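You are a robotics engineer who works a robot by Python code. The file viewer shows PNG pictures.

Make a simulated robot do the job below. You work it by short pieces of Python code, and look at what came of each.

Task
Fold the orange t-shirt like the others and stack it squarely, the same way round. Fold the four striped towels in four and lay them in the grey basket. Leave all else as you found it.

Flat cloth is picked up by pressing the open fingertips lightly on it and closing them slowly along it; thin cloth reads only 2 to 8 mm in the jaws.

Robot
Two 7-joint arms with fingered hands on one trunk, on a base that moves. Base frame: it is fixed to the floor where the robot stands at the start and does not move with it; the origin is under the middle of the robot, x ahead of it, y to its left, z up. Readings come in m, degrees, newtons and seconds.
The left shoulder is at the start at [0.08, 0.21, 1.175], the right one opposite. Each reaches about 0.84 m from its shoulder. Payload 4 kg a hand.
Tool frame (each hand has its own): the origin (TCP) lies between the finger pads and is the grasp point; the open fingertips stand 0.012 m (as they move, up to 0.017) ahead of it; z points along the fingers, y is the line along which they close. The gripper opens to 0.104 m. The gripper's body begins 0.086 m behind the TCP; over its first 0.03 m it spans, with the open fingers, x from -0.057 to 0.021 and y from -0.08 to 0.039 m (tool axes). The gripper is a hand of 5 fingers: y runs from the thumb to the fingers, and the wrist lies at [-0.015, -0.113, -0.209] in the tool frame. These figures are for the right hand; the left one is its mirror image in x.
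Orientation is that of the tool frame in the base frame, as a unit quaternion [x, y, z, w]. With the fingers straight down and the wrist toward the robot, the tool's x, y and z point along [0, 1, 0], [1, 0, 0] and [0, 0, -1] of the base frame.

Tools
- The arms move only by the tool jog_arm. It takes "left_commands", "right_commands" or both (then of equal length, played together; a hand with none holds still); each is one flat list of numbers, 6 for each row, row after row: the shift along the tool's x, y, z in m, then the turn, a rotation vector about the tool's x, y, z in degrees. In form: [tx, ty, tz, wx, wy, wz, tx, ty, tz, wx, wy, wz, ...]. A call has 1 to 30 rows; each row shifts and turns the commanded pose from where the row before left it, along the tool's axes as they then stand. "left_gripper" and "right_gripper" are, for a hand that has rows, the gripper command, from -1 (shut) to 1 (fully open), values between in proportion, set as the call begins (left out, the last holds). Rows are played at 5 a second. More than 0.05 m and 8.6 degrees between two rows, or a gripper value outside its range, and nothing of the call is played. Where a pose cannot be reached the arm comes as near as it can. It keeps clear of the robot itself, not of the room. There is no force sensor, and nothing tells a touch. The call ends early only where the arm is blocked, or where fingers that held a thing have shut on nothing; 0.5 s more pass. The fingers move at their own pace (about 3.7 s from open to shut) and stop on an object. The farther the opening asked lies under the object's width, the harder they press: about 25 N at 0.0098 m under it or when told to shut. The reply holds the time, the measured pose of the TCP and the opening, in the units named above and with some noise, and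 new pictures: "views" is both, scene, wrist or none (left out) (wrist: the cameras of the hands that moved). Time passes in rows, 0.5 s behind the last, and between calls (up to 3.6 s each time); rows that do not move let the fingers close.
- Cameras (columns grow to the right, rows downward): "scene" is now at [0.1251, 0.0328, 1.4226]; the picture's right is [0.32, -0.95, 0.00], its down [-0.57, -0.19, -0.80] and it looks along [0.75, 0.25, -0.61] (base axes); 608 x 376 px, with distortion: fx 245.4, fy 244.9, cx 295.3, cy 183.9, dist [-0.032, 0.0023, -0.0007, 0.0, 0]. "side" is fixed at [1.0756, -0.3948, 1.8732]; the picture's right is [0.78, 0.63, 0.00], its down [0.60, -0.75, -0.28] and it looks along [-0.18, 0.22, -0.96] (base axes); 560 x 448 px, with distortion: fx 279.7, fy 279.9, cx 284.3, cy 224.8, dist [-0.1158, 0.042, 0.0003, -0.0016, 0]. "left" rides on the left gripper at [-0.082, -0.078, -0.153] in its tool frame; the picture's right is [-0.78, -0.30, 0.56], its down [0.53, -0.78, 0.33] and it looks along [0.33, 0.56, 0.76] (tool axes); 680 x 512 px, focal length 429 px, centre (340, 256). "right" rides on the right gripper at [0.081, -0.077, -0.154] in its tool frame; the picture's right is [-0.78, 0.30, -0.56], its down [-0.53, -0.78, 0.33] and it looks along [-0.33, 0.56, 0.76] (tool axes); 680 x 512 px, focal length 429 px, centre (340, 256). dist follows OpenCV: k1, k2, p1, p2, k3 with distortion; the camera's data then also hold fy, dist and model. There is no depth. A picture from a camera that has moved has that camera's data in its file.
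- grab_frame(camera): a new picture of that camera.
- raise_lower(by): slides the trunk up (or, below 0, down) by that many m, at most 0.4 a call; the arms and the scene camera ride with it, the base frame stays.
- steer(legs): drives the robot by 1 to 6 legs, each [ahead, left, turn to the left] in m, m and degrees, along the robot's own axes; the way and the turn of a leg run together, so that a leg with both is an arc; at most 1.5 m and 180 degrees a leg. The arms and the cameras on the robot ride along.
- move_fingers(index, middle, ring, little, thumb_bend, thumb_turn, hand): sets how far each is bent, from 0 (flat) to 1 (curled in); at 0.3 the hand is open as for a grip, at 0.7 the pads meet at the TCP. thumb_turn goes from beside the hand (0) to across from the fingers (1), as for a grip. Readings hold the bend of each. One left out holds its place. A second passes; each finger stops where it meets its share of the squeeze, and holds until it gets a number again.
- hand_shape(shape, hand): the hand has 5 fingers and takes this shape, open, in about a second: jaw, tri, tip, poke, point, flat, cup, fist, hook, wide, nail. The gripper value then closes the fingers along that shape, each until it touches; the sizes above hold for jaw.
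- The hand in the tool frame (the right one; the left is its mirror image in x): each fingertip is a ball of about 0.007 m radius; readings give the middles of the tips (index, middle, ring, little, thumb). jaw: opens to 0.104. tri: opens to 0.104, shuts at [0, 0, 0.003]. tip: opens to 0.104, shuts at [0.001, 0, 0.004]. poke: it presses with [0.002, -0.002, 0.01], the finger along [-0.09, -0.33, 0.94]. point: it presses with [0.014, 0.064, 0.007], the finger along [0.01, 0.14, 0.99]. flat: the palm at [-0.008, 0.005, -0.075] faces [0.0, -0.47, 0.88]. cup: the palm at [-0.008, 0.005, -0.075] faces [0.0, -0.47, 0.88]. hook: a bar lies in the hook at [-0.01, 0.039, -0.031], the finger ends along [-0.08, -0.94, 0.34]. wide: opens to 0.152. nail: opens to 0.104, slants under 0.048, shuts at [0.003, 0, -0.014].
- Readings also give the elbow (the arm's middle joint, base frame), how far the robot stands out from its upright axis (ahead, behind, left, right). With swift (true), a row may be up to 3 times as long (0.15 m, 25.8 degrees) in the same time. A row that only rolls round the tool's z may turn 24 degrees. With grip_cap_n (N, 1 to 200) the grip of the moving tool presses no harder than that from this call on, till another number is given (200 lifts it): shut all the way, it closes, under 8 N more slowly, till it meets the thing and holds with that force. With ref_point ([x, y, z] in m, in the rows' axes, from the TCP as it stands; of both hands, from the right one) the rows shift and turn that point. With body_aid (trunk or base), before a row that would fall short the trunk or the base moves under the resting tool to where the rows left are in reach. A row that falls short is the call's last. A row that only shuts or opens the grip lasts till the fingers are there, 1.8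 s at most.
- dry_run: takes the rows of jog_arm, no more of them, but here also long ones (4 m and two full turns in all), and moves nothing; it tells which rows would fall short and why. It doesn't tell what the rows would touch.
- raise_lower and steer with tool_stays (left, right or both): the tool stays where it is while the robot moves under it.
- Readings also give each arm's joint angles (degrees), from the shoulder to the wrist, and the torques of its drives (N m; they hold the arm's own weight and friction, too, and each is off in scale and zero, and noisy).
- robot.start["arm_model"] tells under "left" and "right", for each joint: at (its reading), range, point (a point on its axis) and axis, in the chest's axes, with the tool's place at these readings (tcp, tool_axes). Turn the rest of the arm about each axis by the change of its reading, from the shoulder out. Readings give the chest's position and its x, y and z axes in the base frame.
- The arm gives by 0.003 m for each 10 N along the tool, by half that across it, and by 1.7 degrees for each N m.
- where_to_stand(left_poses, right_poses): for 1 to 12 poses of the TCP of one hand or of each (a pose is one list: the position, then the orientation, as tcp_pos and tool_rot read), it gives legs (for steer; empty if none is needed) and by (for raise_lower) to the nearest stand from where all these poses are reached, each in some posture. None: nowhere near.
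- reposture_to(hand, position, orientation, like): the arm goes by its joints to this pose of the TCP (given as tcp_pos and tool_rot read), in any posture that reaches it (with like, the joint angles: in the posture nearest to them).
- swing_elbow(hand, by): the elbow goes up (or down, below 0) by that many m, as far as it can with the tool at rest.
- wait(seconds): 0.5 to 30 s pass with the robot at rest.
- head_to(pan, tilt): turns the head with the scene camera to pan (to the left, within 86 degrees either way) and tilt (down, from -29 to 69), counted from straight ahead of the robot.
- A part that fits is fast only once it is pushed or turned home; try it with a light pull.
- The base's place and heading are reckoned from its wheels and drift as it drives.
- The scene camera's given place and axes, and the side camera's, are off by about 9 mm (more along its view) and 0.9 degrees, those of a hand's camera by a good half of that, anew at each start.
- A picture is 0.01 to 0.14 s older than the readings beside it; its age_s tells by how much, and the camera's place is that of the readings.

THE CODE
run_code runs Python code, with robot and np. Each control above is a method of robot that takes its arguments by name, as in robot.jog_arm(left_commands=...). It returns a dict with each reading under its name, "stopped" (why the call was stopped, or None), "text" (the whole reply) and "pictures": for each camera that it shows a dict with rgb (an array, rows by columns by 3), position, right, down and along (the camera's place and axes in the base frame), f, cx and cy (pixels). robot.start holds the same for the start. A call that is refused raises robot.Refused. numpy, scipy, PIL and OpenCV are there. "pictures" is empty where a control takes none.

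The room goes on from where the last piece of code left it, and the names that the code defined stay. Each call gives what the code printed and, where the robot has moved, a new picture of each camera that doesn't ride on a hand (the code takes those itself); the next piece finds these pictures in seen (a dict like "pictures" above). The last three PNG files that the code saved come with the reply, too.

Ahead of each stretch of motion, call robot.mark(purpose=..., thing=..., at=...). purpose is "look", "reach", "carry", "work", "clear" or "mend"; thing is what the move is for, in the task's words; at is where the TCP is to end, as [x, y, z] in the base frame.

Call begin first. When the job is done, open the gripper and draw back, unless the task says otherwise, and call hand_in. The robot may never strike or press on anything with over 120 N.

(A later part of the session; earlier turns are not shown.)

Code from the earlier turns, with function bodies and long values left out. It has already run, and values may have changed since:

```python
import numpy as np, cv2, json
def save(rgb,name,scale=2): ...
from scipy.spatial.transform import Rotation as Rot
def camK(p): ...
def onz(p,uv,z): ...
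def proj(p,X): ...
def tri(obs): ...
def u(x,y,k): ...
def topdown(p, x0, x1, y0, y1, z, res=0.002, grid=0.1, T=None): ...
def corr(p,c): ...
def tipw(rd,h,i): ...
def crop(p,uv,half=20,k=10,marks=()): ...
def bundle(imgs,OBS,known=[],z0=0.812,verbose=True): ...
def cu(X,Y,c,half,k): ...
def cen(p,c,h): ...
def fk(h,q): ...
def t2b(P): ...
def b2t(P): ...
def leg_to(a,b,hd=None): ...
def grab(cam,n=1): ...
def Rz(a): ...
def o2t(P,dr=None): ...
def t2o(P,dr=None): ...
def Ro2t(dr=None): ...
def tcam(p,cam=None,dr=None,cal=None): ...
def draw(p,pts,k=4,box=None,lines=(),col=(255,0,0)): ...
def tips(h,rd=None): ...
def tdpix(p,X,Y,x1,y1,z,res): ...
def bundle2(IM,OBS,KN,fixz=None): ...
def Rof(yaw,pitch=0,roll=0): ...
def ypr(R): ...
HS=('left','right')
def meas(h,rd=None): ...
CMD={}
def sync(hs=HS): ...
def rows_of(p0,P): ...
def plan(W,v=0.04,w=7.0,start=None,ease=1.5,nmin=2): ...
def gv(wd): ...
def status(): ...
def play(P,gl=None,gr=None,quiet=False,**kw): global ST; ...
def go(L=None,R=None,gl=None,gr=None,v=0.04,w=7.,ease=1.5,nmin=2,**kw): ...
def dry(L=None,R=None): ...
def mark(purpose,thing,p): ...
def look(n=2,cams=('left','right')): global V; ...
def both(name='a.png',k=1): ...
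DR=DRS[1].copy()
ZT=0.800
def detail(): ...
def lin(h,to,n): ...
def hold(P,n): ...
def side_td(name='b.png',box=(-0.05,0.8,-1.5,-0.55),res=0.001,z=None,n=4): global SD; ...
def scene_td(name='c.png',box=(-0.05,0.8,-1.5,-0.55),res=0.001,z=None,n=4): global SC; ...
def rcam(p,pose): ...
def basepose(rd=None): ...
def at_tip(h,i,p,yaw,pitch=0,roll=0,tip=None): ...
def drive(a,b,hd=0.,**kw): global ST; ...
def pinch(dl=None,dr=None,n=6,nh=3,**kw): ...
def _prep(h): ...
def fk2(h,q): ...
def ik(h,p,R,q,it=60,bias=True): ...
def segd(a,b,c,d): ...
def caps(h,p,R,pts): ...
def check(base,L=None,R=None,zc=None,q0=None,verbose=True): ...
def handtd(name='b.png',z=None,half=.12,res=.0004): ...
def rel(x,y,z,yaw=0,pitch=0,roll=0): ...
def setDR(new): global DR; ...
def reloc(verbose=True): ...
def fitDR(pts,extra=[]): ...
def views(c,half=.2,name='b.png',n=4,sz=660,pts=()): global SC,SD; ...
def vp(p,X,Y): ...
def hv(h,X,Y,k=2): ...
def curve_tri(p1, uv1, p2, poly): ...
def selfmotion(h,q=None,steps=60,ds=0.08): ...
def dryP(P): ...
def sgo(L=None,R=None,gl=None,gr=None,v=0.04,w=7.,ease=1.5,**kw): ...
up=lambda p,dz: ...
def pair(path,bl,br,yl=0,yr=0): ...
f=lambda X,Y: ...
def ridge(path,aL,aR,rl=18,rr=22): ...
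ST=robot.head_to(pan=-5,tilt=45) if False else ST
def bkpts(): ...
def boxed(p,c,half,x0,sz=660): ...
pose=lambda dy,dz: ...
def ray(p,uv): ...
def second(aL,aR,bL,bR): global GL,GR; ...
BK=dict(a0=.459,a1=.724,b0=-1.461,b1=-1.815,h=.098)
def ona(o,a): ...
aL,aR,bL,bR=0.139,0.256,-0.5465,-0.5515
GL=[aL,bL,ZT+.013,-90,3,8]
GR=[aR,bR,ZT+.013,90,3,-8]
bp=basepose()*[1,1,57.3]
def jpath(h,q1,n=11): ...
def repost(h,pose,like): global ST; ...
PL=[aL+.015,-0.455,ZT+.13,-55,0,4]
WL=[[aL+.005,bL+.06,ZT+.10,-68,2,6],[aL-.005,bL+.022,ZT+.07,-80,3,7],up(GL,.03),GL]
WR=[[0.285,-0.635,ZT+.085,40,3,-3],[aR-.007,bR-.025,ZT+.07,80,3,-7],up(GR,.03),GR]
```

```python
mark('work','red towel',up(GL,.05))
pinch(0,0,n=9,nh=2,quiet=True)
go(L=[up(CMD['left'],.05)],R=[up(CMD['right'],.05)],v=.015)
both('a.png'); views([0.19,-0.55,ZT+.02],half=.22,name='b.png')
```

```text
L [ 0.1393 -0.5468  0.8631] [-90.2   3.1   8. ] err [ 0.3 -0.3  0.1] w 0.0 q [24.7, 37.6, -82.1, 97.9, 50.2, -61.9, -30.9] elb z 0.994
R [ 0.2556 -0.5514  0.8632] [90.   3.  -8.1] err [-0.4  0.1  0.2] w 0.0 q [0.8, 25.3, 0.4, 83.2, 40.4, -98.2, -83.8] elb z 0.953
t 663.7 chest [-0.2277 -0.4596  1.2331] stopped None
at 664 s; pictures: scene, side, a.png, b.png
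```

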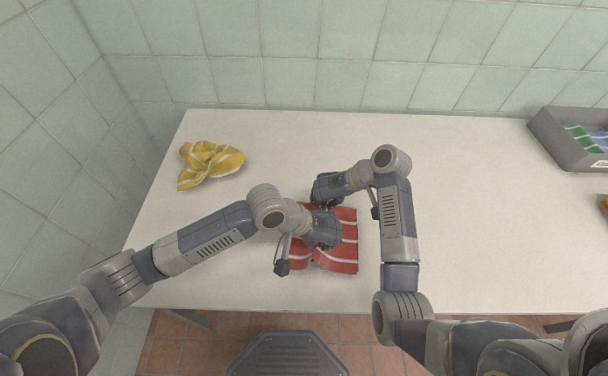

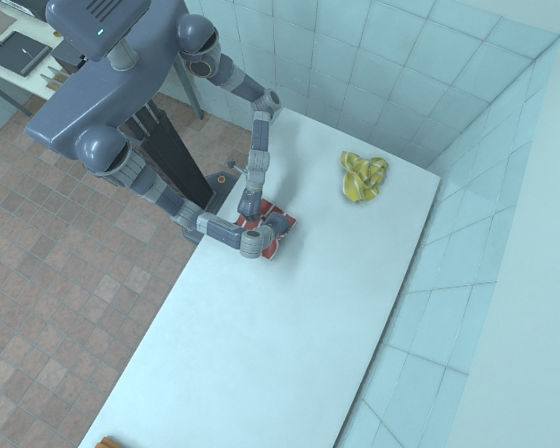

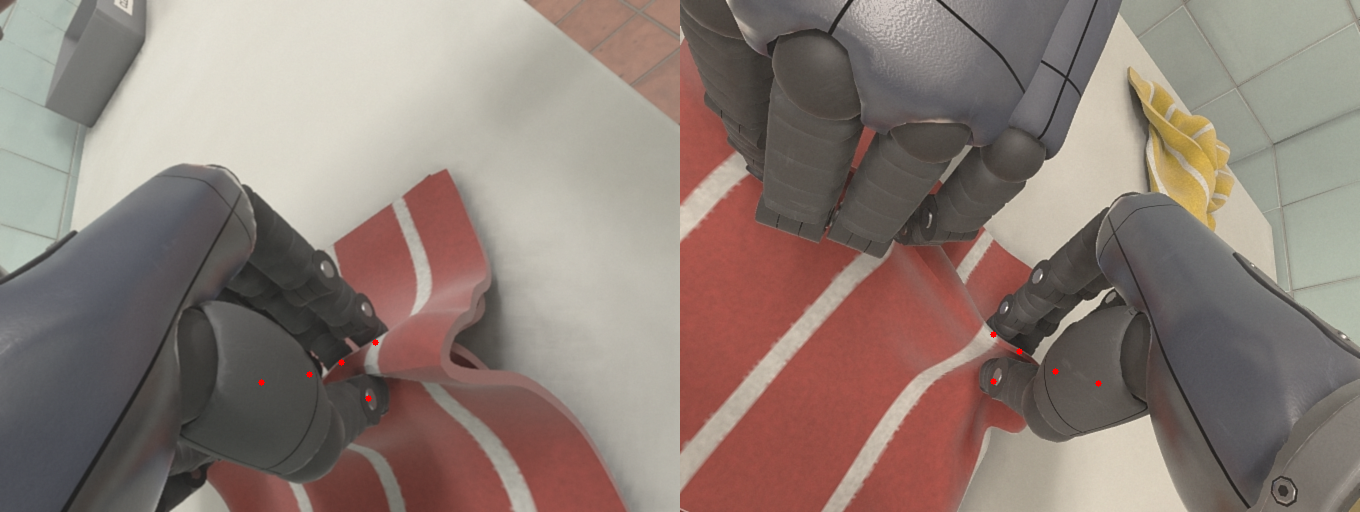

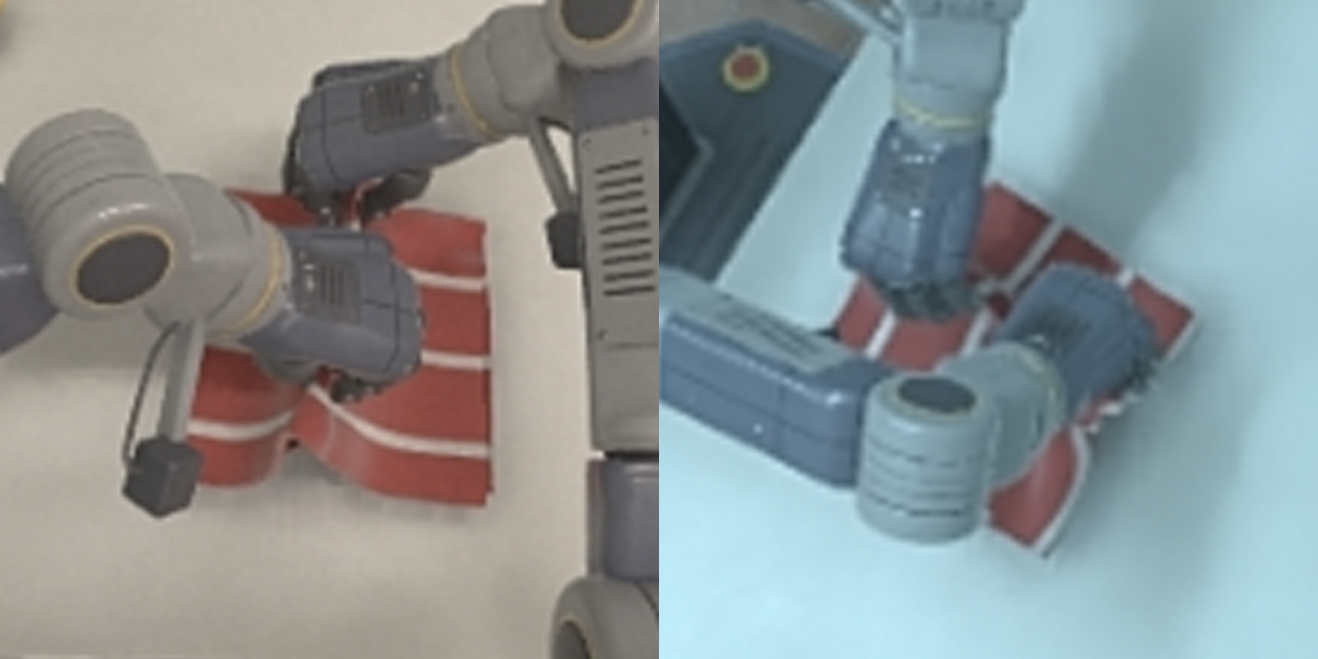

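```python
print(BK)
pathR=[(-1.70,.27,8),(-1.84,.26,18),(-1.848,.15,18),(-1.806,.138,16),(-1.75,.125,13),(-1.70,.10,10),(-1.683,.072,8),(-1.668,.068,2),(-1.652,.07,-5),(-1.652,.12,-5)]
W=ridge(pathR,0.531,0.648)
for base in ([-0.02,-1.475,0],[-0.02,-1.50,0],[-0.02,-1.49,-5]):
    print(base); q=check(base,**W)
```

```text
{'a0': 0.459, 'a1': 0.724, 'b0': -1.461, 'b1': -1.815, 'h': 0.098}
[-0.02, -1.475, 0]
0 l err 0.000 lim j6  46 d 0.52 elbz 1.12 body 0.31 | r err 0.000 lim j6  25 d 0.54 elbz 1.16 body 0.42 | gap 0.015
1 l err 0.000 lim j4  18 d 0.58 elbz 1.16 body 0.32 | r err 0.000 lim j6  23 d 0.57 elbz 1.18 body 0.45 | gap 0.015
2 l err 0.067 lim j4   0 d 0.60 elbz 1.16 body 0.36 | r err 0.000 lim j4  28 d 0.57 elbz 1.12 body 0.48 | gap 0.015
3 l err 0.000 lim j4  21 d 0.58 elbz 1.09 body 0.36 | r err 0.000 lim j6  32 d 0.56 elbz 1.11 body 0.47 | gap 0.015
4 l err 0.000 lim j4  37 d 0.55 elbz 1.05 body 0.37 | r err 0.000 lim j6  34 d 0.55 elbz 1.09 body 0.47 | gap 0.015
5 l err 0.000 lim j4  45 d 0.53 elbz 1.03 body 0.38 | r err 0.000 lim j6  38 d 0.55 elbz 1.07 body 0.47 | gap 0.015
6 l err 0.000 lim j4  45 d 0.53 elbz 1.02 body 0.39 | r err 0.000 lim j4  37 d 0.55 elbz 1.06 body 0.48 | gap 0.015
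7 l err 0.000 lim j4  45 d 0.53 elbz 1.03 body 0.39 | r err 0.000 lim j4  34 d 0.56 elbz 1.05 body 0.49 | gap 0.015
8 l err 0.000 lim j4  45 d 0.53 elbz 1.04 body 0.38 | r err 0.000 lim j4  32 d 0.56 elbz 1.05 body 0.49 | gap 0.015
9 l err 0.000 lim j6  47 d 0.52 elbz 1.05 body 0.36 | r err 0.000 lim j6  36 d 0.55 elbz 1.06 body 0.47 | gap 0.015
[-0.02, -1.5, 0]
0 l err 0.000 lim j6  45 d 0.50 elbz 1.11 body 0.31 | r err 0.000 lim j6  26 d 0.53 elbz 1.15 body 0.42 | gap 0.015
1 l err 0.000 lim j4  29 d 0.57 elbz 1.13 body 0.32 | r err 0.000 lim j6  24 d 0.56 elbz 1.18 body 0.44 | gap 0.015
2 l err 0.000 lim j4  16 d 0.59 elbz 1.11 body 0.36 | r err 0.000 lim j6  32 d 0.56 elbz 1.12 body 0.47 | gap 0.015
3 l err 0.000 lim j4  31 d 0.56 elbz 1.07 body 0.36 | r err 0.000 lim j6  33 d 0.55 elbz 1.10 body 0.47 | gap 0.015
4 l err 0.000 lim j4  44 d 0.54 elbz 1.04 body 0.37 | r err 0.000 lim j6  35 d 0.54 elbz 1.08 body 0.46 | gap 0.015
5 l err 0.000 lim j4  50 d 0.52 elbz 1.02 body 0.38 | r err 0.000 lim j6  39 d 0.54 elbz 1.07 body 0.47 | gap 0.015
6 l err 0.000 lim j4  50 d 0.52 elbz 1.01 body 0.39 | r err 0.000 lim j4  38 d 0.55 elbz 1.05 body 0.48 | gap 0.015
7 l err 0.000 lim j4  50 d 0.52 elbz 1.02 body 0.39 | r err 0.000 lim j4  36 d 0.55 elbz 1.05 body 0.48 | gap 0.015
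8 l err 0.000 lim j4  50 d 0.52 elbz 1.03 body 0.38 | r err 0.000 lim j4  34 d 0.56 elbz 1.05 body 0.49 | gap 0.015
9 l err 0.000 lim j6  45 d 0.51 elbz 1.05 body 0.36 | r err 0.000 lim j6  38 d 0.55 elbz 1.06 body 0.47 | gap 0.015
[-0.02, -1.49, -5]
0 l err 0.000 lim j6  44 d 0.49 elbz 1.11 body 0.32 | r err 0.000 lim j6  26 d 0.55 elbz 1.16 body 0.44 | gap 0.015
1 l err 0.000 lim j4  35 d 0.56 elbz 1.12 body 0.34 | r err 0.000 lim j6  24 d 0.58 elbz 1.19 body 0.46 | gap 0.015
2 l err 0.000 lim j4  24 d 0.57 elbz 1.09 body 0.38 | r err 0.000 lim j4  22 d 0.58 elbz 1.13 body 0.49 | gap 0.015
3 l err 0.000 lim j4  37 d 0.55 elbz 1.06 body 0.38 | r err 0.000 lim j4  27 d 0.57 elbz 1.11 body 0.48 | gap 0.015
4 l err 0.000 lim j4  49 d 0.52 elbz 1.03 body 0.38 | r err 0.000 lim j4  32 d 0.56 elbz 1.10 body 0.48 | gap 0.015
5 l err 0.000 lim j4  55 d 0.51 elbz 1.01 body 0.38 | r err 0.000 lim j4  32 d 0.56 elbz 1.08 body 0.48 | gap 0.015
6 l err 0.000 lim j4  55 d 0.51 elbz 1.00 body 0.39 | r err 0.000 lim j4  29 d 0.57 elbz 1.07 body 0.50 | gap 0.015
7 l err 0.000 lim j4  55 d 0.51 elbz 1.01 body 0.39 | r err 0.000 lim j4  26 d 0.57 elbz 1.07 body 0.50 | gap 0.015
8 l err 0.000 lim j6  50 d 0.51 elbz 1.02 body 0.38 | r err 0.000 lim j4  23 d 0.58 elbz 1.07 body 0.50 | gap 0.015
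9 l err 0.000 lim j6  44 d 0.50 elbz 1.04 body 0.36 | r err 0.000 lim j4  31 d 0.56 elbz 1.07 body 0.48 | gap 0.015
at 664 s; pictures: none, as the robot has not moved
```

```python
x,y,_=basepose()
mark('carry','red towel',[0.531,-1.683,ZT+.07])
l,r=CMD['left'].copy(),CMD['right'].copy()
WL=[up(l,.06),[l[0]+.02,l[1]-.005,ZT+.19,-90,3,10],[x+.551,y-.17,ZT+.265,-90,6,18]]
WR=[up(r,.06),[r[0]+.02,l[1]-.007,ZT+.19,90,0,-11],[x+.668,y-.17,ZT+.265,90,-6,-22]]
sgo(L=WL,R=WR,v=[.02,.025,.03])
both('a.png'); views([x+.6,y-.17,ZT+.18],half=.22,name='b.png')
```

```text
L [ 0.3226 -0.6301  1.0666] [-90.2   6.1  18. ] err [-0.3 -1.6  1.6] w 0.0 q [-4.5, 73.6, -55.3, 64.3, 68.1, -66.5, -38.3] elb z 1.138
R [ 0.4401 -0.6294  1.0654] [ 89.8  -6.1 -21.9] err [ 0.2 -0.9  0.4] w 0.0 q [6.8, 69.7, -2.4, 50.4, 35.9, -100.1, -90.9] elb z 1.111
t 667.0 chest [-0.2262 -0.4602  1.2335] stopped None
at 668 s; pictures: scene, side, a.png, b.png
```

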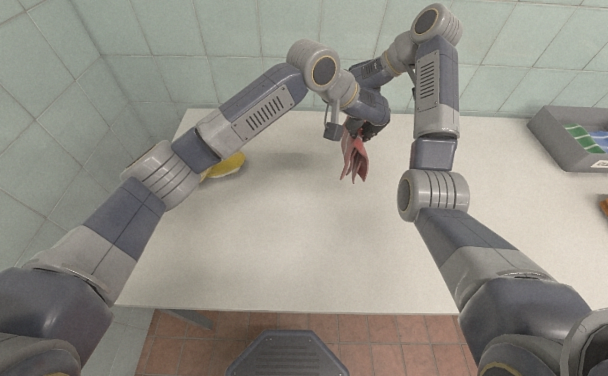

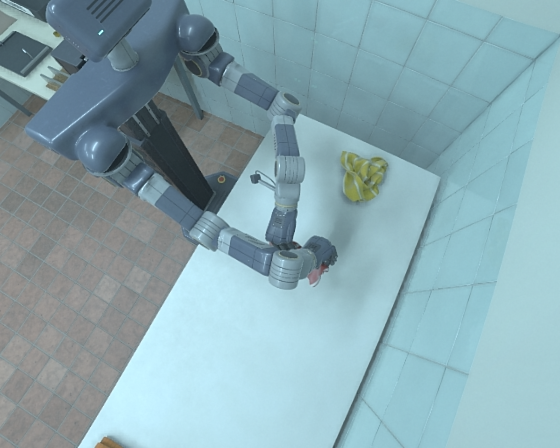

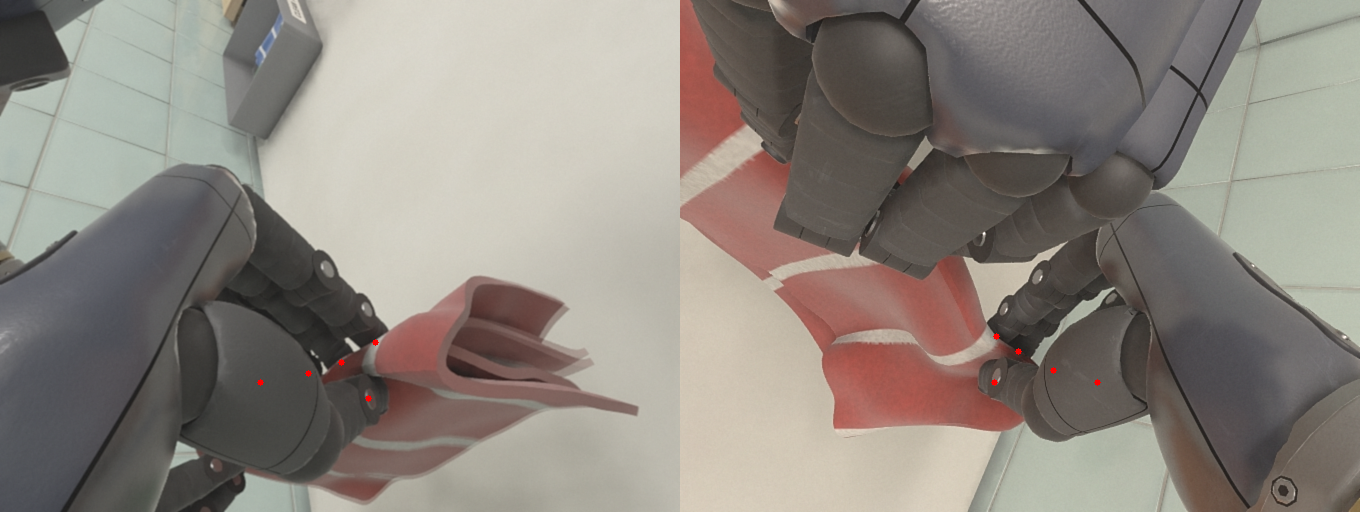

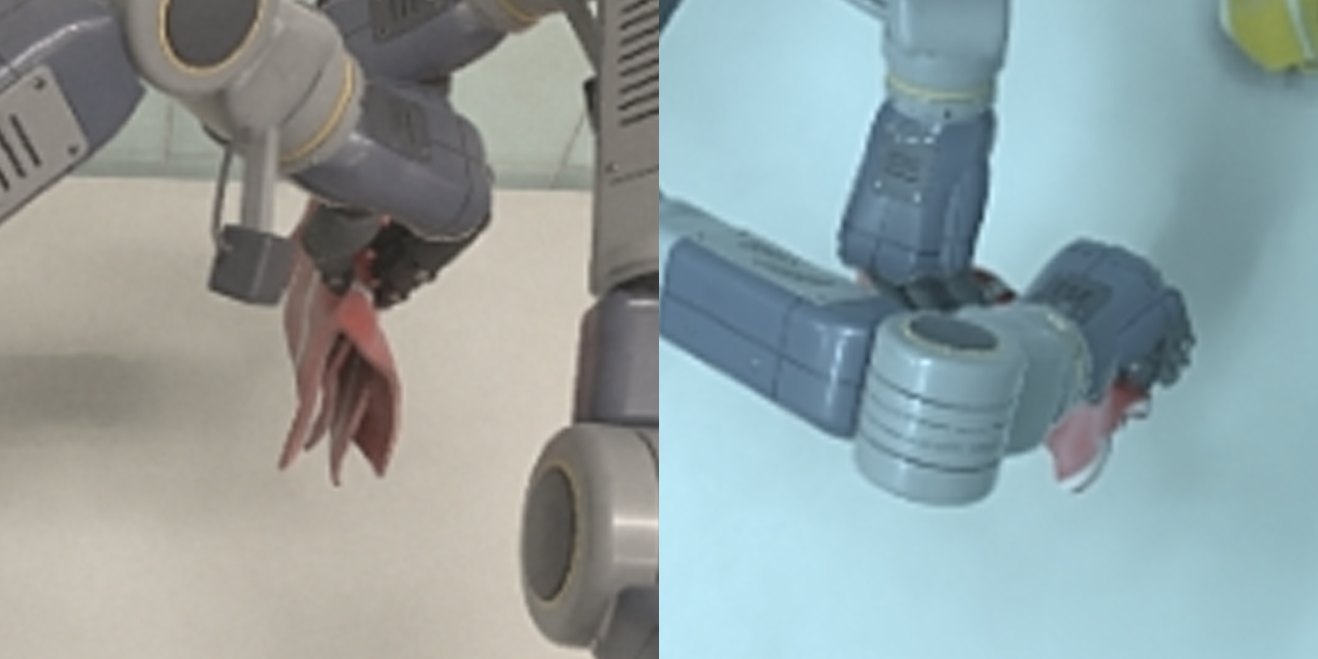

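```python
drive(-0.02,-1.488,-2)
new=fitDR(reloc()); print(DR,new); setDR(new); print(basepose()*[1,1,57.3]); status()
SC=tcam(grab('scene',3)); save(draw(SC,bkpts(),2.2,(150,0,608,300)),'b.png',1)
both('a.png')
```

```text
base [-0.0216 -1.4711 -0.0372] None
L [ 0.5223 -1.6627  1.0654] [-92.4   6.1  18. ] err [0. 0. 0.] w 0.0 q [-4.4, 73.4, -55.3, 64.5, 68.0, -66.3, -38.3] elb z 1.137
R [ 0.6396 -1.6668  1.0648] [ 87.6  -6.1 -22. ] err [0. 0. 0.] w 0.0 q [6.7, 69.6, -2.5, 50.6, 35.9, -100.0, -90.9] elb z 1.11
t 673.7 chest [-0.0195 -1.4721  1.2335] stopped None
[ 0.0028 -0.0052  0.0074] [ 0.004  -0.019   0.0078]
[-0.0202 -1.4848 -2.103 ]
L [ 0.5238 -1.6761  1.0654] [-92.4   6.1  18. ] err [-0.  0.  0.] w 0.0 q [-4.4, 73.4, -55.3, 64.5, 68.0, -66.3, -38.3] elb z 1.137
R [ 0.6411 -1.6802  1.0648] [ 87.6  -6.1 -22. ] err [-0.  0.  0.] w 0.0 q [6.7, 69.6, -2.5, 50.6, 35.9, -100.0, -90.9] elb z 1.11
t 673.7 chest [-0.018  -1.4858  1.2335] stopped None
at 676 s; pictures: scene, side, b.png, a.png
```

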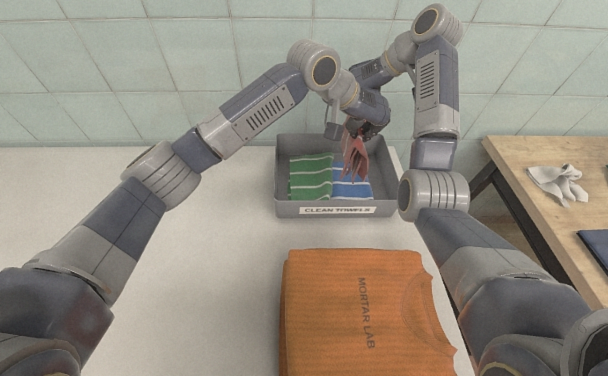

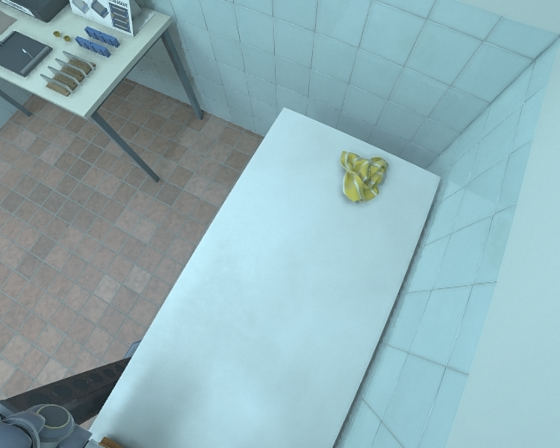

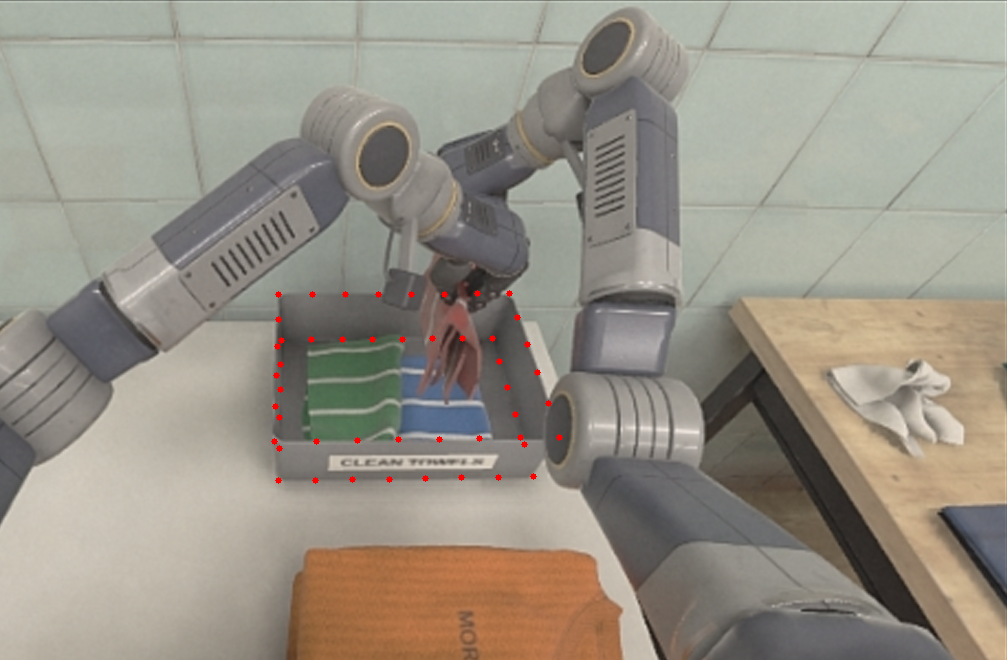

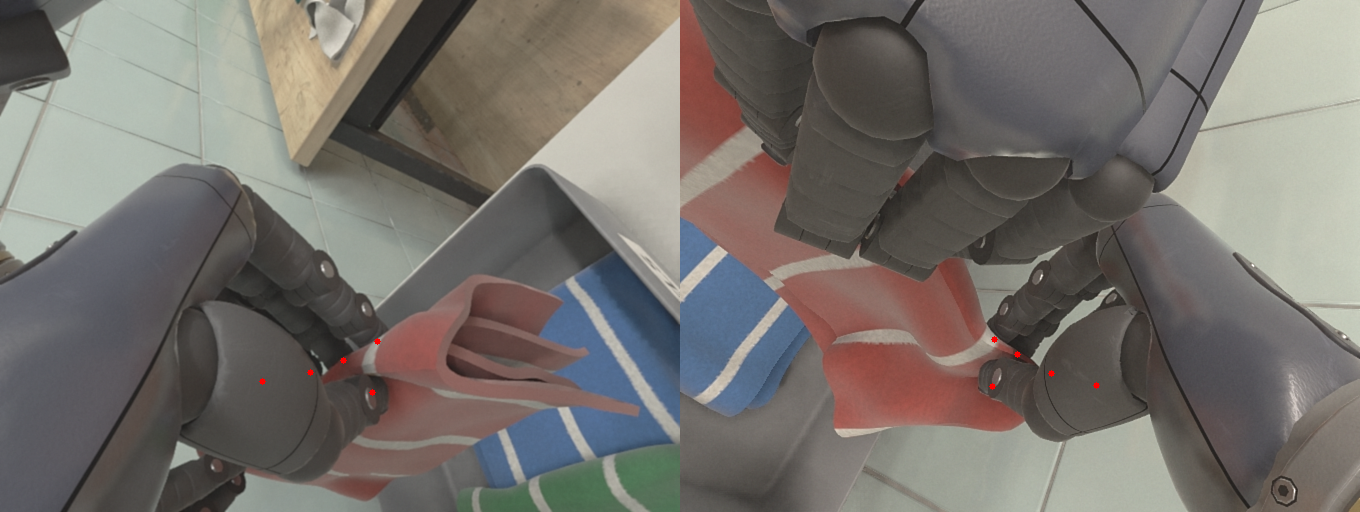

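```python
print('rim corner',onz(V['left'],(535,165),ZT+.098).round(3), onz(V['left'],(400,297),ZT+.098).round(3), onz(V['left'],(680,322),ZT+.098).round(3))
print('blue',[onz(V['left'],uv,ZT+.02).round(3) for uv in [(612,252),(560,285)]], [onz(V['right'],uv,ZT+.02).round(3) for uv in [(55,417),(128,330)]])
print('green',[onz(V['left'],uv,ZT+.04).round(3) for uv in [(460,490),(570,468),(680,443)]])
save(np.hstack([draw(V[h],bkpts(),1) for h in HS]),'a.png',1)
pathR=[(-1.80,.262,16),(-1.855,.255,22),(-1.855,.19,22),(-1.81,.15,18),(-1.755,.127,14),(-1.705,.10,10),(-1.687,.072,8)]
W=ridge(pathR,0.529,0.646)
print(dryP(plan({'left':W['L'],'right':W['R']},.03)))
q=check(basepose()*[1,1,57.3],**W)
```

```text
rim corner [ 0.459 -1.814  0.898] [ 0.621 -1.811  0.898] [ 0.457 -1.671  0.898]
blue [array([ 0.472, -1.761,  0.82 ]), array([ 0.519, -1.765,  0.82 ])] [array([ 0.658, -1.758,  0.82 ]), array([ 0.668, -1.68 ,  0.82 ])]
green [array([ 0.684, -1.659,  0.84 ]), array([ 0.582, -1.64 ,  0.84 ]), array([ 0.51 , -1.629,  0.84 ])]
True
0 l err 0.000 lim j4  40 d 0.55 elbz 1.12 body 0.32 | r err 0.000 lim j6  23 d 0.56 elbz 1.17 body 0.44 | gap 0.015
1 l err 0.000 lim j4  26 d 0.57 elbz 1.13 body 0.33 | r err 0.000 lim j6  24 d 0.57 elbz 1.18 body 0.45 | gap 0.015
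2 l err 0.000 lim j4  21 d 0.58 elbz 1.11 body 0.35 | r err 0.000 lim j6  29 d 0.56 elbz 1.14 body 0.47 | gap 0.015
3 l err 0.000 lim j4  32 d 0.56 elbz 1.07 body 0.37 | r err 0.000 lim j6  32 d 0.56 elbz 1.11 body 0.47 | gap 0.015
4 l err 0.000 lim j4  43 d 0.54 elbz 1.04 body 0.37 | r err 0.000 lim j6  35 d 0.55 elbz 1.09 body 0.47 | gap 0.015
5 l err 0.000 lim j4  50 d 0.52 elbz 1.02 body 0.38 | r err 0.000 lim j4  37 d 0.55 elbz 1.07 body 0.47 | gap 0.015
6 l err 0.000 lim j4  49 d 0.52 elbz 1.01 body 0.39 | r err 0.000 lim j4  35 d 0.56 elbz 1.06 body 0.49 | gap 0.015
at 676 s; pictures: scene, side, a.png
```

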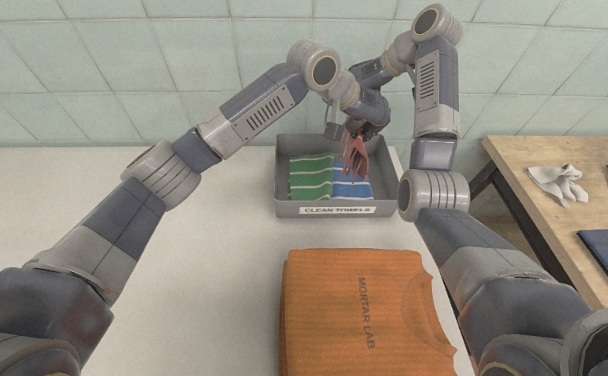

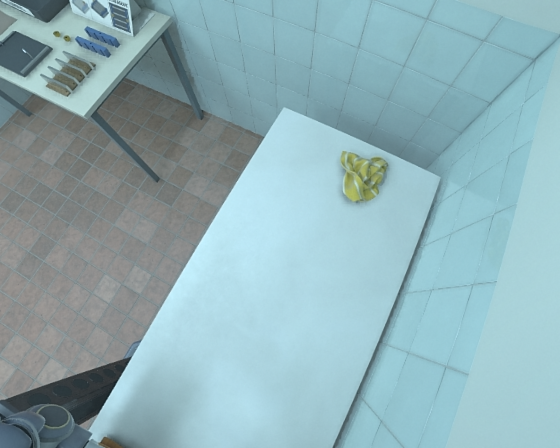

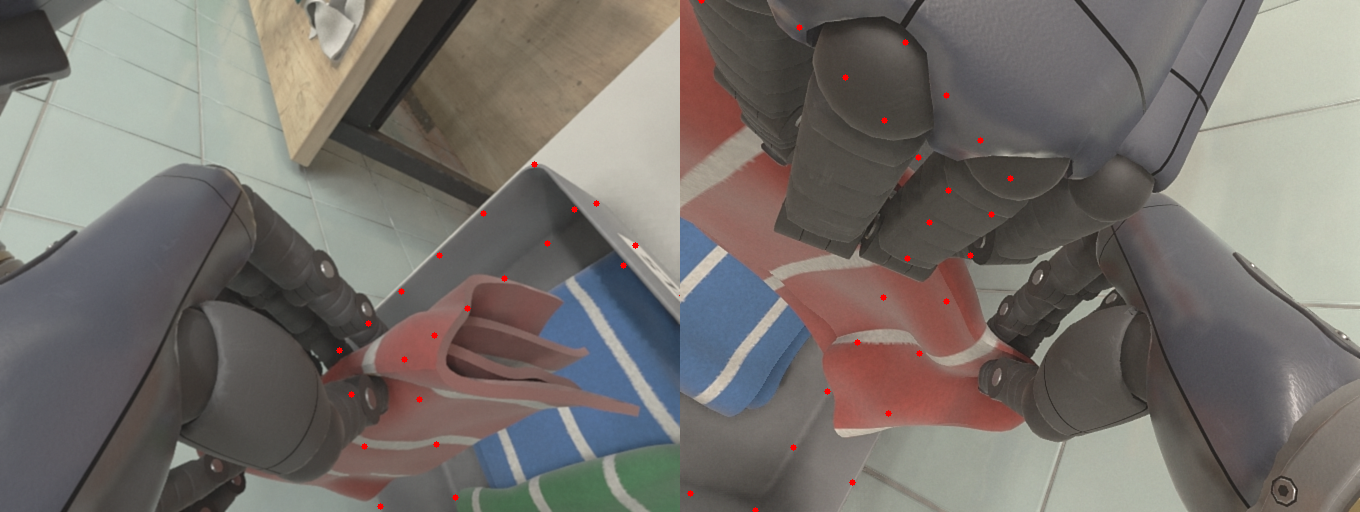

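```python
sgo(**ridge([(-1.80,.264,16),(-1.855,.255,22),(-1.857,.19,22)],0.527,0.644),v=[.025,.018,.018])
both('a.png')
```

```text
L [ 0.527  -1.8564  0.9904] [-89.8  21.9  17.9] err [0.  0.6 0.4] w 0.0 q [-33.3, 71.6, -44.5, 25.0, 75.0, -34.9, -57.9] elb z 1.125
R [ 0.6433 -1.8561  0.9898] [ 90.  -21.6 -21.8] err [-0.7  0.9 -0.2] w 0.0 q [20.5, 71.2, -9.0, 35.4, 30.1, -93.5, -114.4] elb z 1.118
t 679.7 chest [-0.0185 -1.4851  1.2331] stopped None
at 681 s; pictures: scene, side, a.png
```

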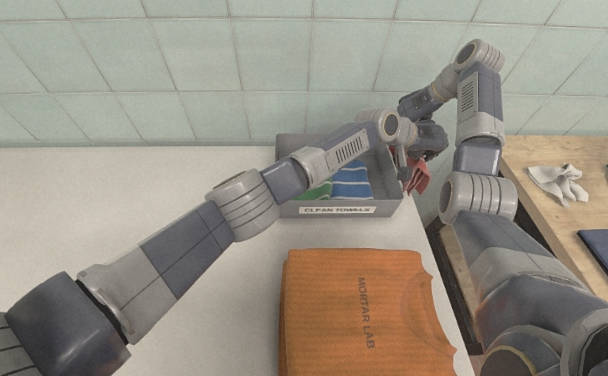

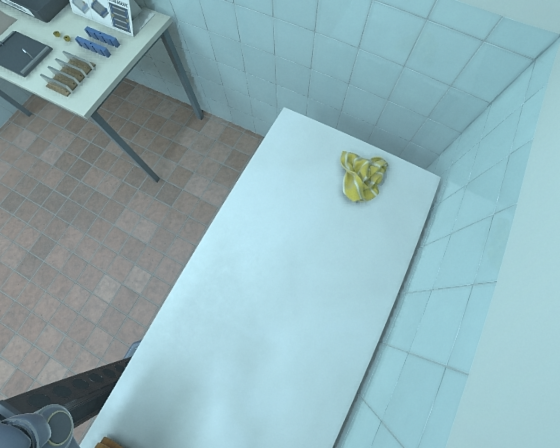

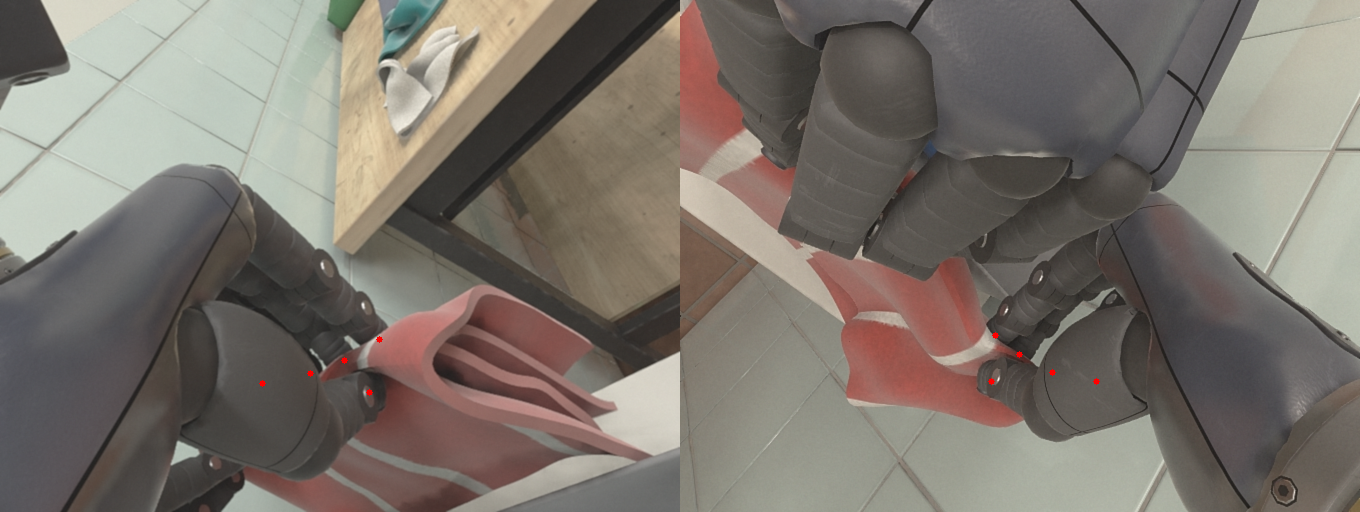

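```python
sgo(**ridge([(-1.81,.152,18),(-1.755,.13,14),(-1.705,.104,10),(-1.685,.074,8)],0.527,0.644),v=[.02,.02,.018,.014])
both('a.png'); SC=tcam(grab('scene',4)); save(draw(SC,[],4,(250,90,470,240)),'b.png',1)
```

```text
L [ 0.5266 -1.6831  0.8741] [-90.1   8.2  17.9] err [-0.4  1.9  0.1] w 0.0 q [-6.9, 53.5, -57.4, 54.1, 62.5, -45.1, -51.4] elb z 1.046
R [ 0.6433 -1.684   0.8733] [ 89.8  -8.1 -21.8] err [-0.7  1.  -0.7] w 0.0 q [7.4, 54.9, -4.9, 40.1, 35.8, -79.9, -106.4] elb z 1.044
t 684.6 chest [-0.0186 -1.4839  1.2329] stopped None
at 685 s; pictures: scene, side, a.png, b.png
```

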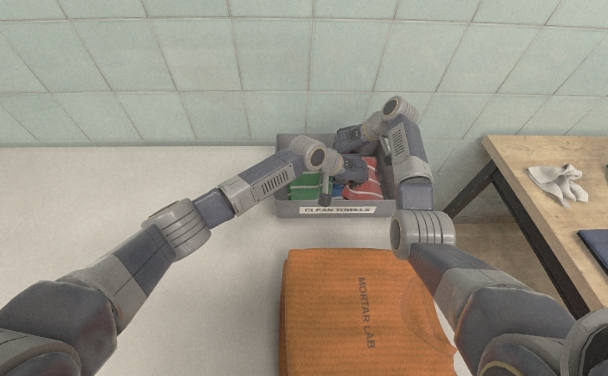

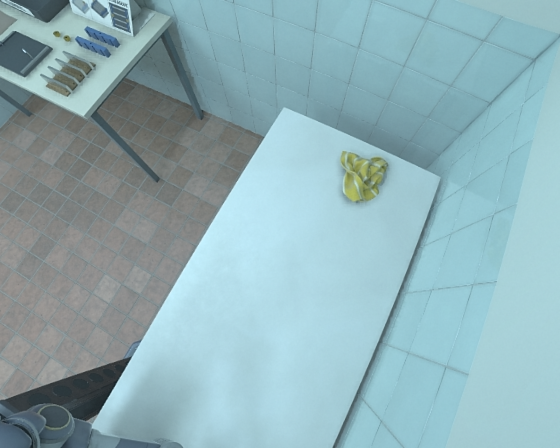

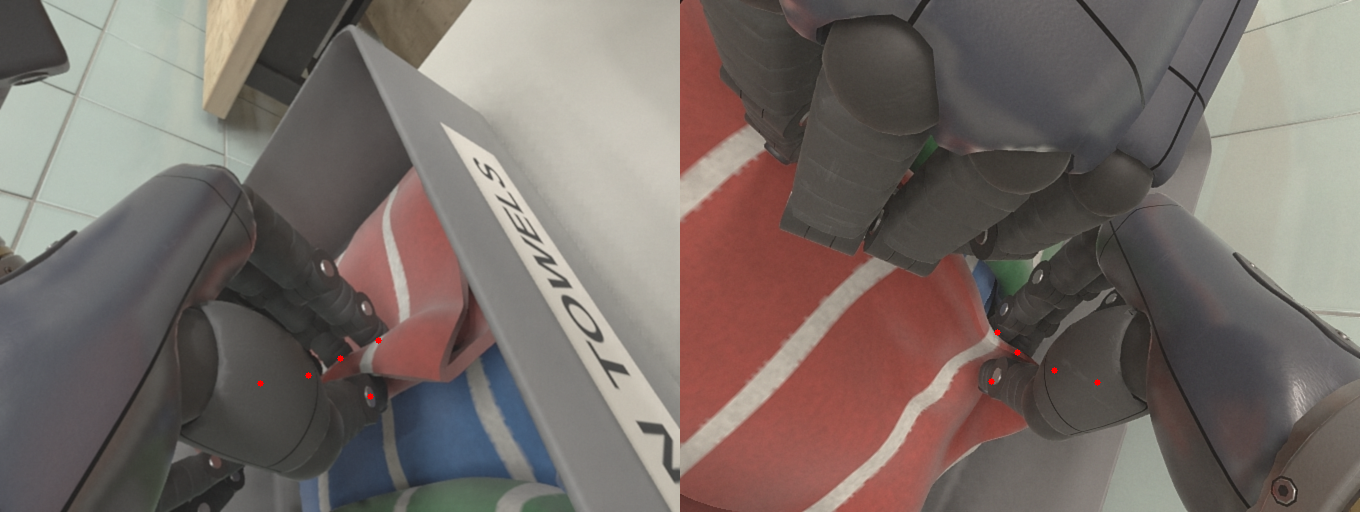

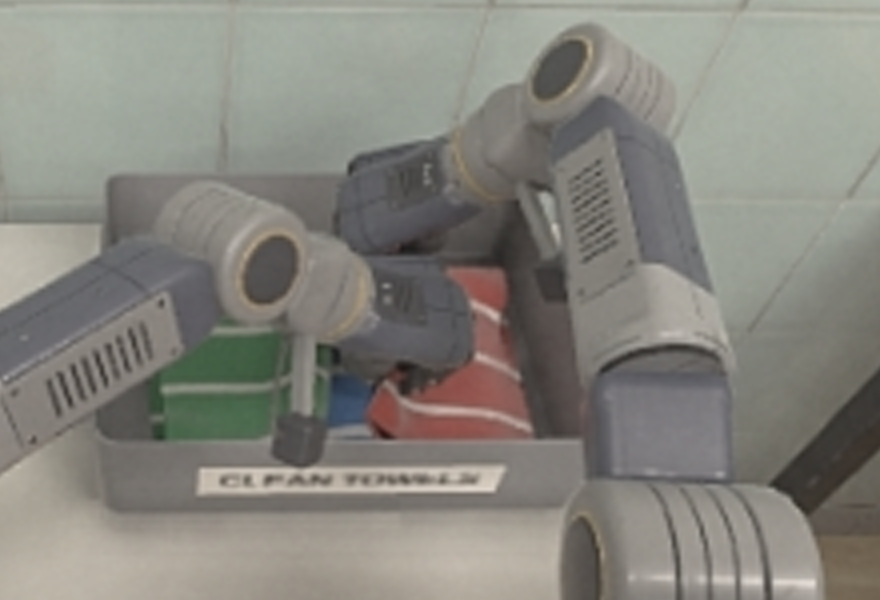

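```python
mark('clear','red towel',[0.527,-1.65,ZT+.19])
sgo(**ridge([(-1.67,.069,2),(-1.654,.071,-5),(-1.652,.105,-6)],0.527,0.644),gl=.04,gr=.04,v=[.005,.005,.012],w=4,quiet=True)
sgo(**ridge([(-1.64,.19,-4)],0.527,0.644),v=.025)
both('a.png'); SC=tcam(grab('scene',4)); save(draw(SC,[],4,(250,90,470,240)),'b.png',1)
```

```text
L [ 0.5268 -1.6382  0.99  ] [-89.9  -4.2  17.8] err [-0.2  1.8  0. ] w 0.0408 q [-4.0, 67.6, -57.7, 64.3, 58.9, -69.8, -38.1] elb z 1.109
R [ 0.6442 -1.639   0.989 ] [ 90.2   4.3 -21.7] err [ 0.2  1.  -1. ] w 0.0413 q [5.5, 61.1, 0.1, 46.9, 43.5, -91.1, -96.9] elb z 1.071
t 690.1 chest [-0.0185 -1.4838  1.2329] stopped None
at 690 s; pictures: scene, side, a.png, b.png
```

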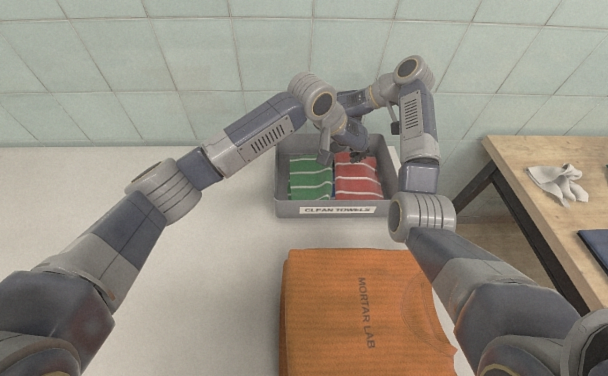

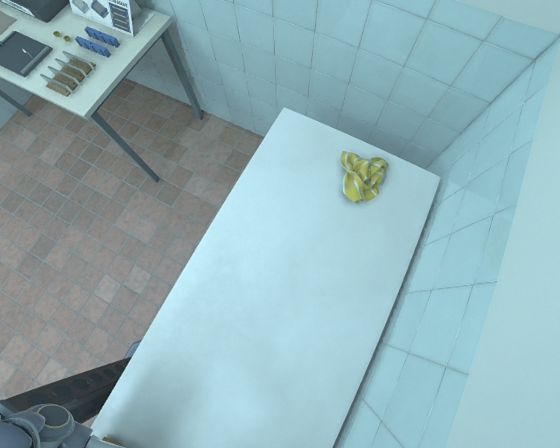

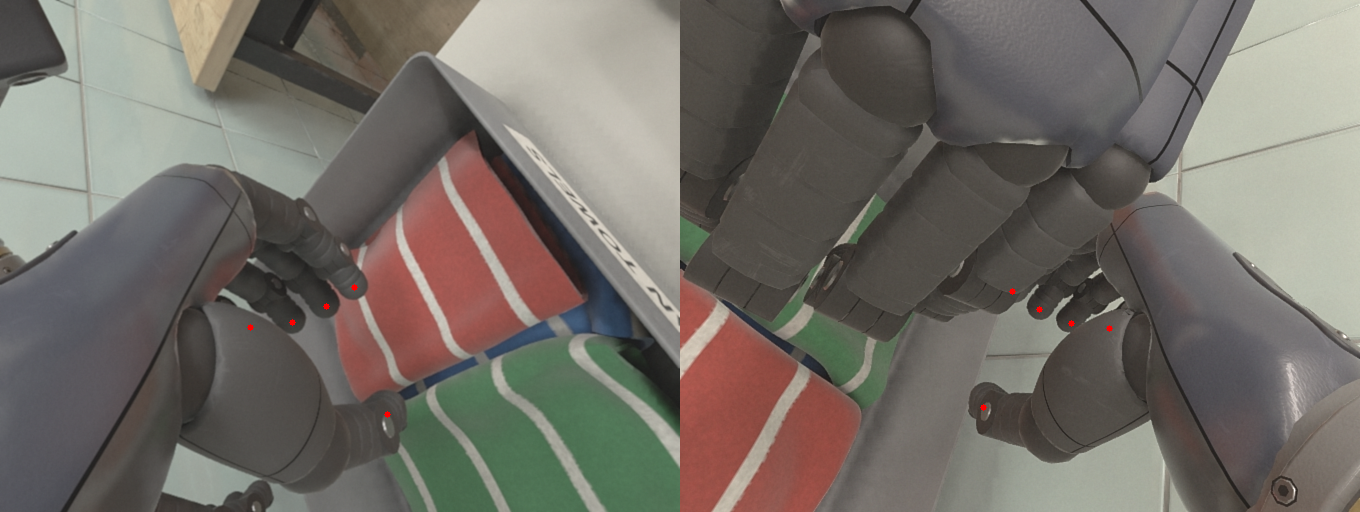

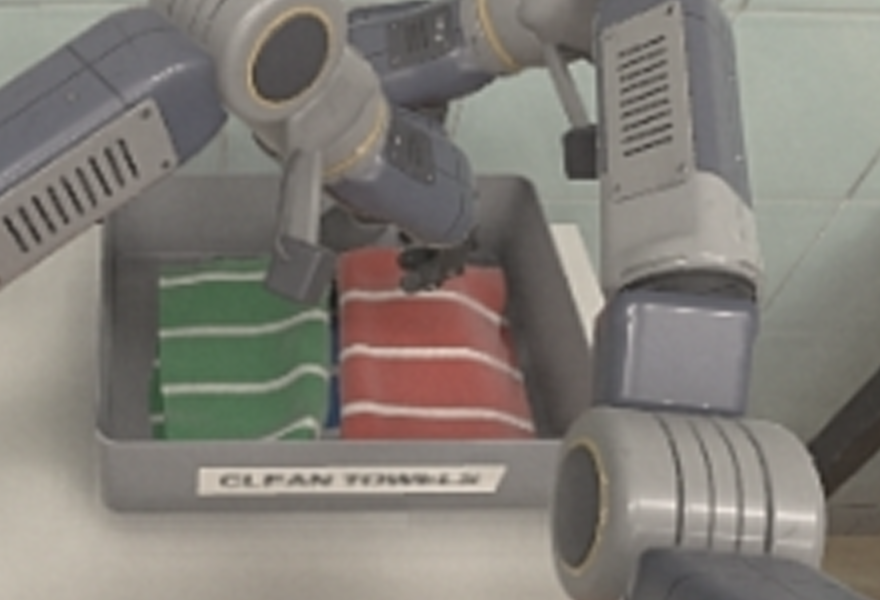

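```python
SD=tcam(grab('side',16))
save(topdown(SD,0.30,0.62,-0.34,0.0,ZT+.015,res=0.00035,grid=.05),'b.png',1)
```

```text
at 690 s; pictures: b.png
```

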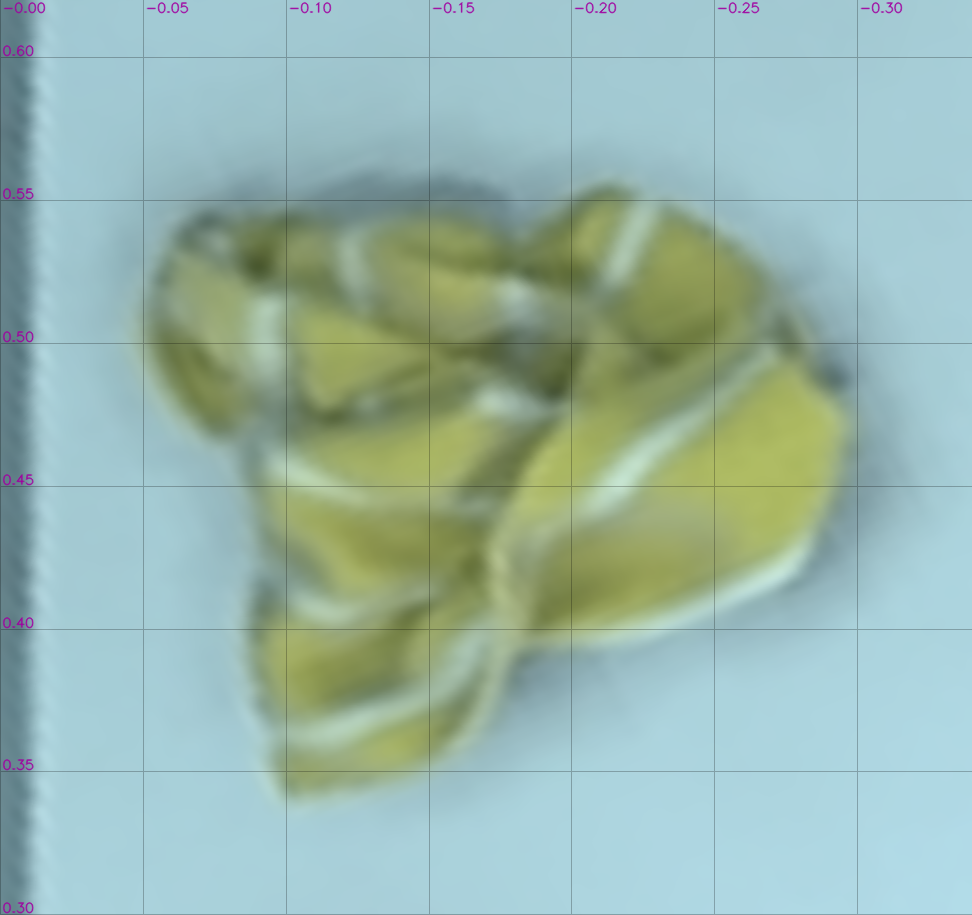

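```python
x,y,_=basepose()
mark('reach','yellow towel',[0.35,-0.11,ZT+.012])
WL=[[x+.52,y+.0,ZT+.20,-55,2,10],[x+.46,y+.24,ZT+.17,0,5,0]]
WR=[[x+.60,y-.13,ZT+.20,50,3,-12],[x+.48,y-.01,ZT+.17,0,5,0]]
q=check(basepose()*[1,1,57.3],L=[list(np.array(CMD['left'])*(1-s)+np.array(WL[0])*s) for s in (.33,.66)]+[WL[0],list((np.array(WL[0])+WL[1])/2),WL[1]],R=[list(np.array(CMD['right'])*(1-s)+np.array(WR[0])*s) for s in (.33,.66)]+[WR[0],list((np.array(WR[0])+WR[1])/2),WR[1]])
sgo(L=WL,R=WR,gl=.052,gr=.052,v=.04)
print([l for l in ST['text'].split('\n') if 'stands' in l])
SC=tcam(grab('scene',4)); save(draw(SC,[],4,(250,90,470,240)),'b.png',1)
```

```text
0 l err 0.000 lim j6  40 d 0.45 elbz 1.08 body 0.31 | r err 0.000 lim j6  36 d 0.50 elbz 1.06 body 0.41 | gap 0.016
1 l err 0.000 lim j6  39 d 0.41 elbz 1.07 body 0.30 | r err 0.000 lim j6  39 d 0.46 elbz 1.06 body 0.38 | gap 0.031
2 l err 0.000 lim j6  37 d 0.37 elbz 1.06 body 0.28 | r err 0.000 lim j6  39 d 0.43 elbz 1.05 body 0.36 | gap 0.061
3 l err 0.000 lim j6  31 d 0.30 elbz 1.02 body 0.23 | r err 0.000 lim j6  30 d 0.37 elbz 1.01 body 0.28 | gap 0.058
4 l err 0.000 lim j6  22 d 0.26 elbz 0.94 body 0.19 | r err 0.000 lim j6  20 d 0.34 elbz 0.96 body 0.21 | gap 0.040
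L [ 0.4396 -1.2433  0.9699] [ 0.1  5.  -0.1] err [-0.   1.2 -0.1] w 0.0505 q [64.2, 24.6, -59.3, 122.4, 18.9, -90.7, 11.1] elb z 0.956
R [ 0.4594 -1.4933  0.9692] [-0.2  5.  -0.1] err [-0.3  1.1 -0.8] w 0.0508 q [-29.8, 27.5, -8.1, 103.6, -19.7, -94.8, 28.1] elb z 0.958
t 694.6 chest [-0.0203 -1.4819  1.233 ] stopped None
['stands out: [0.55, 0.27, 0.38, 0.3]']
at 695 s; pictures: scene, side, b.png
```

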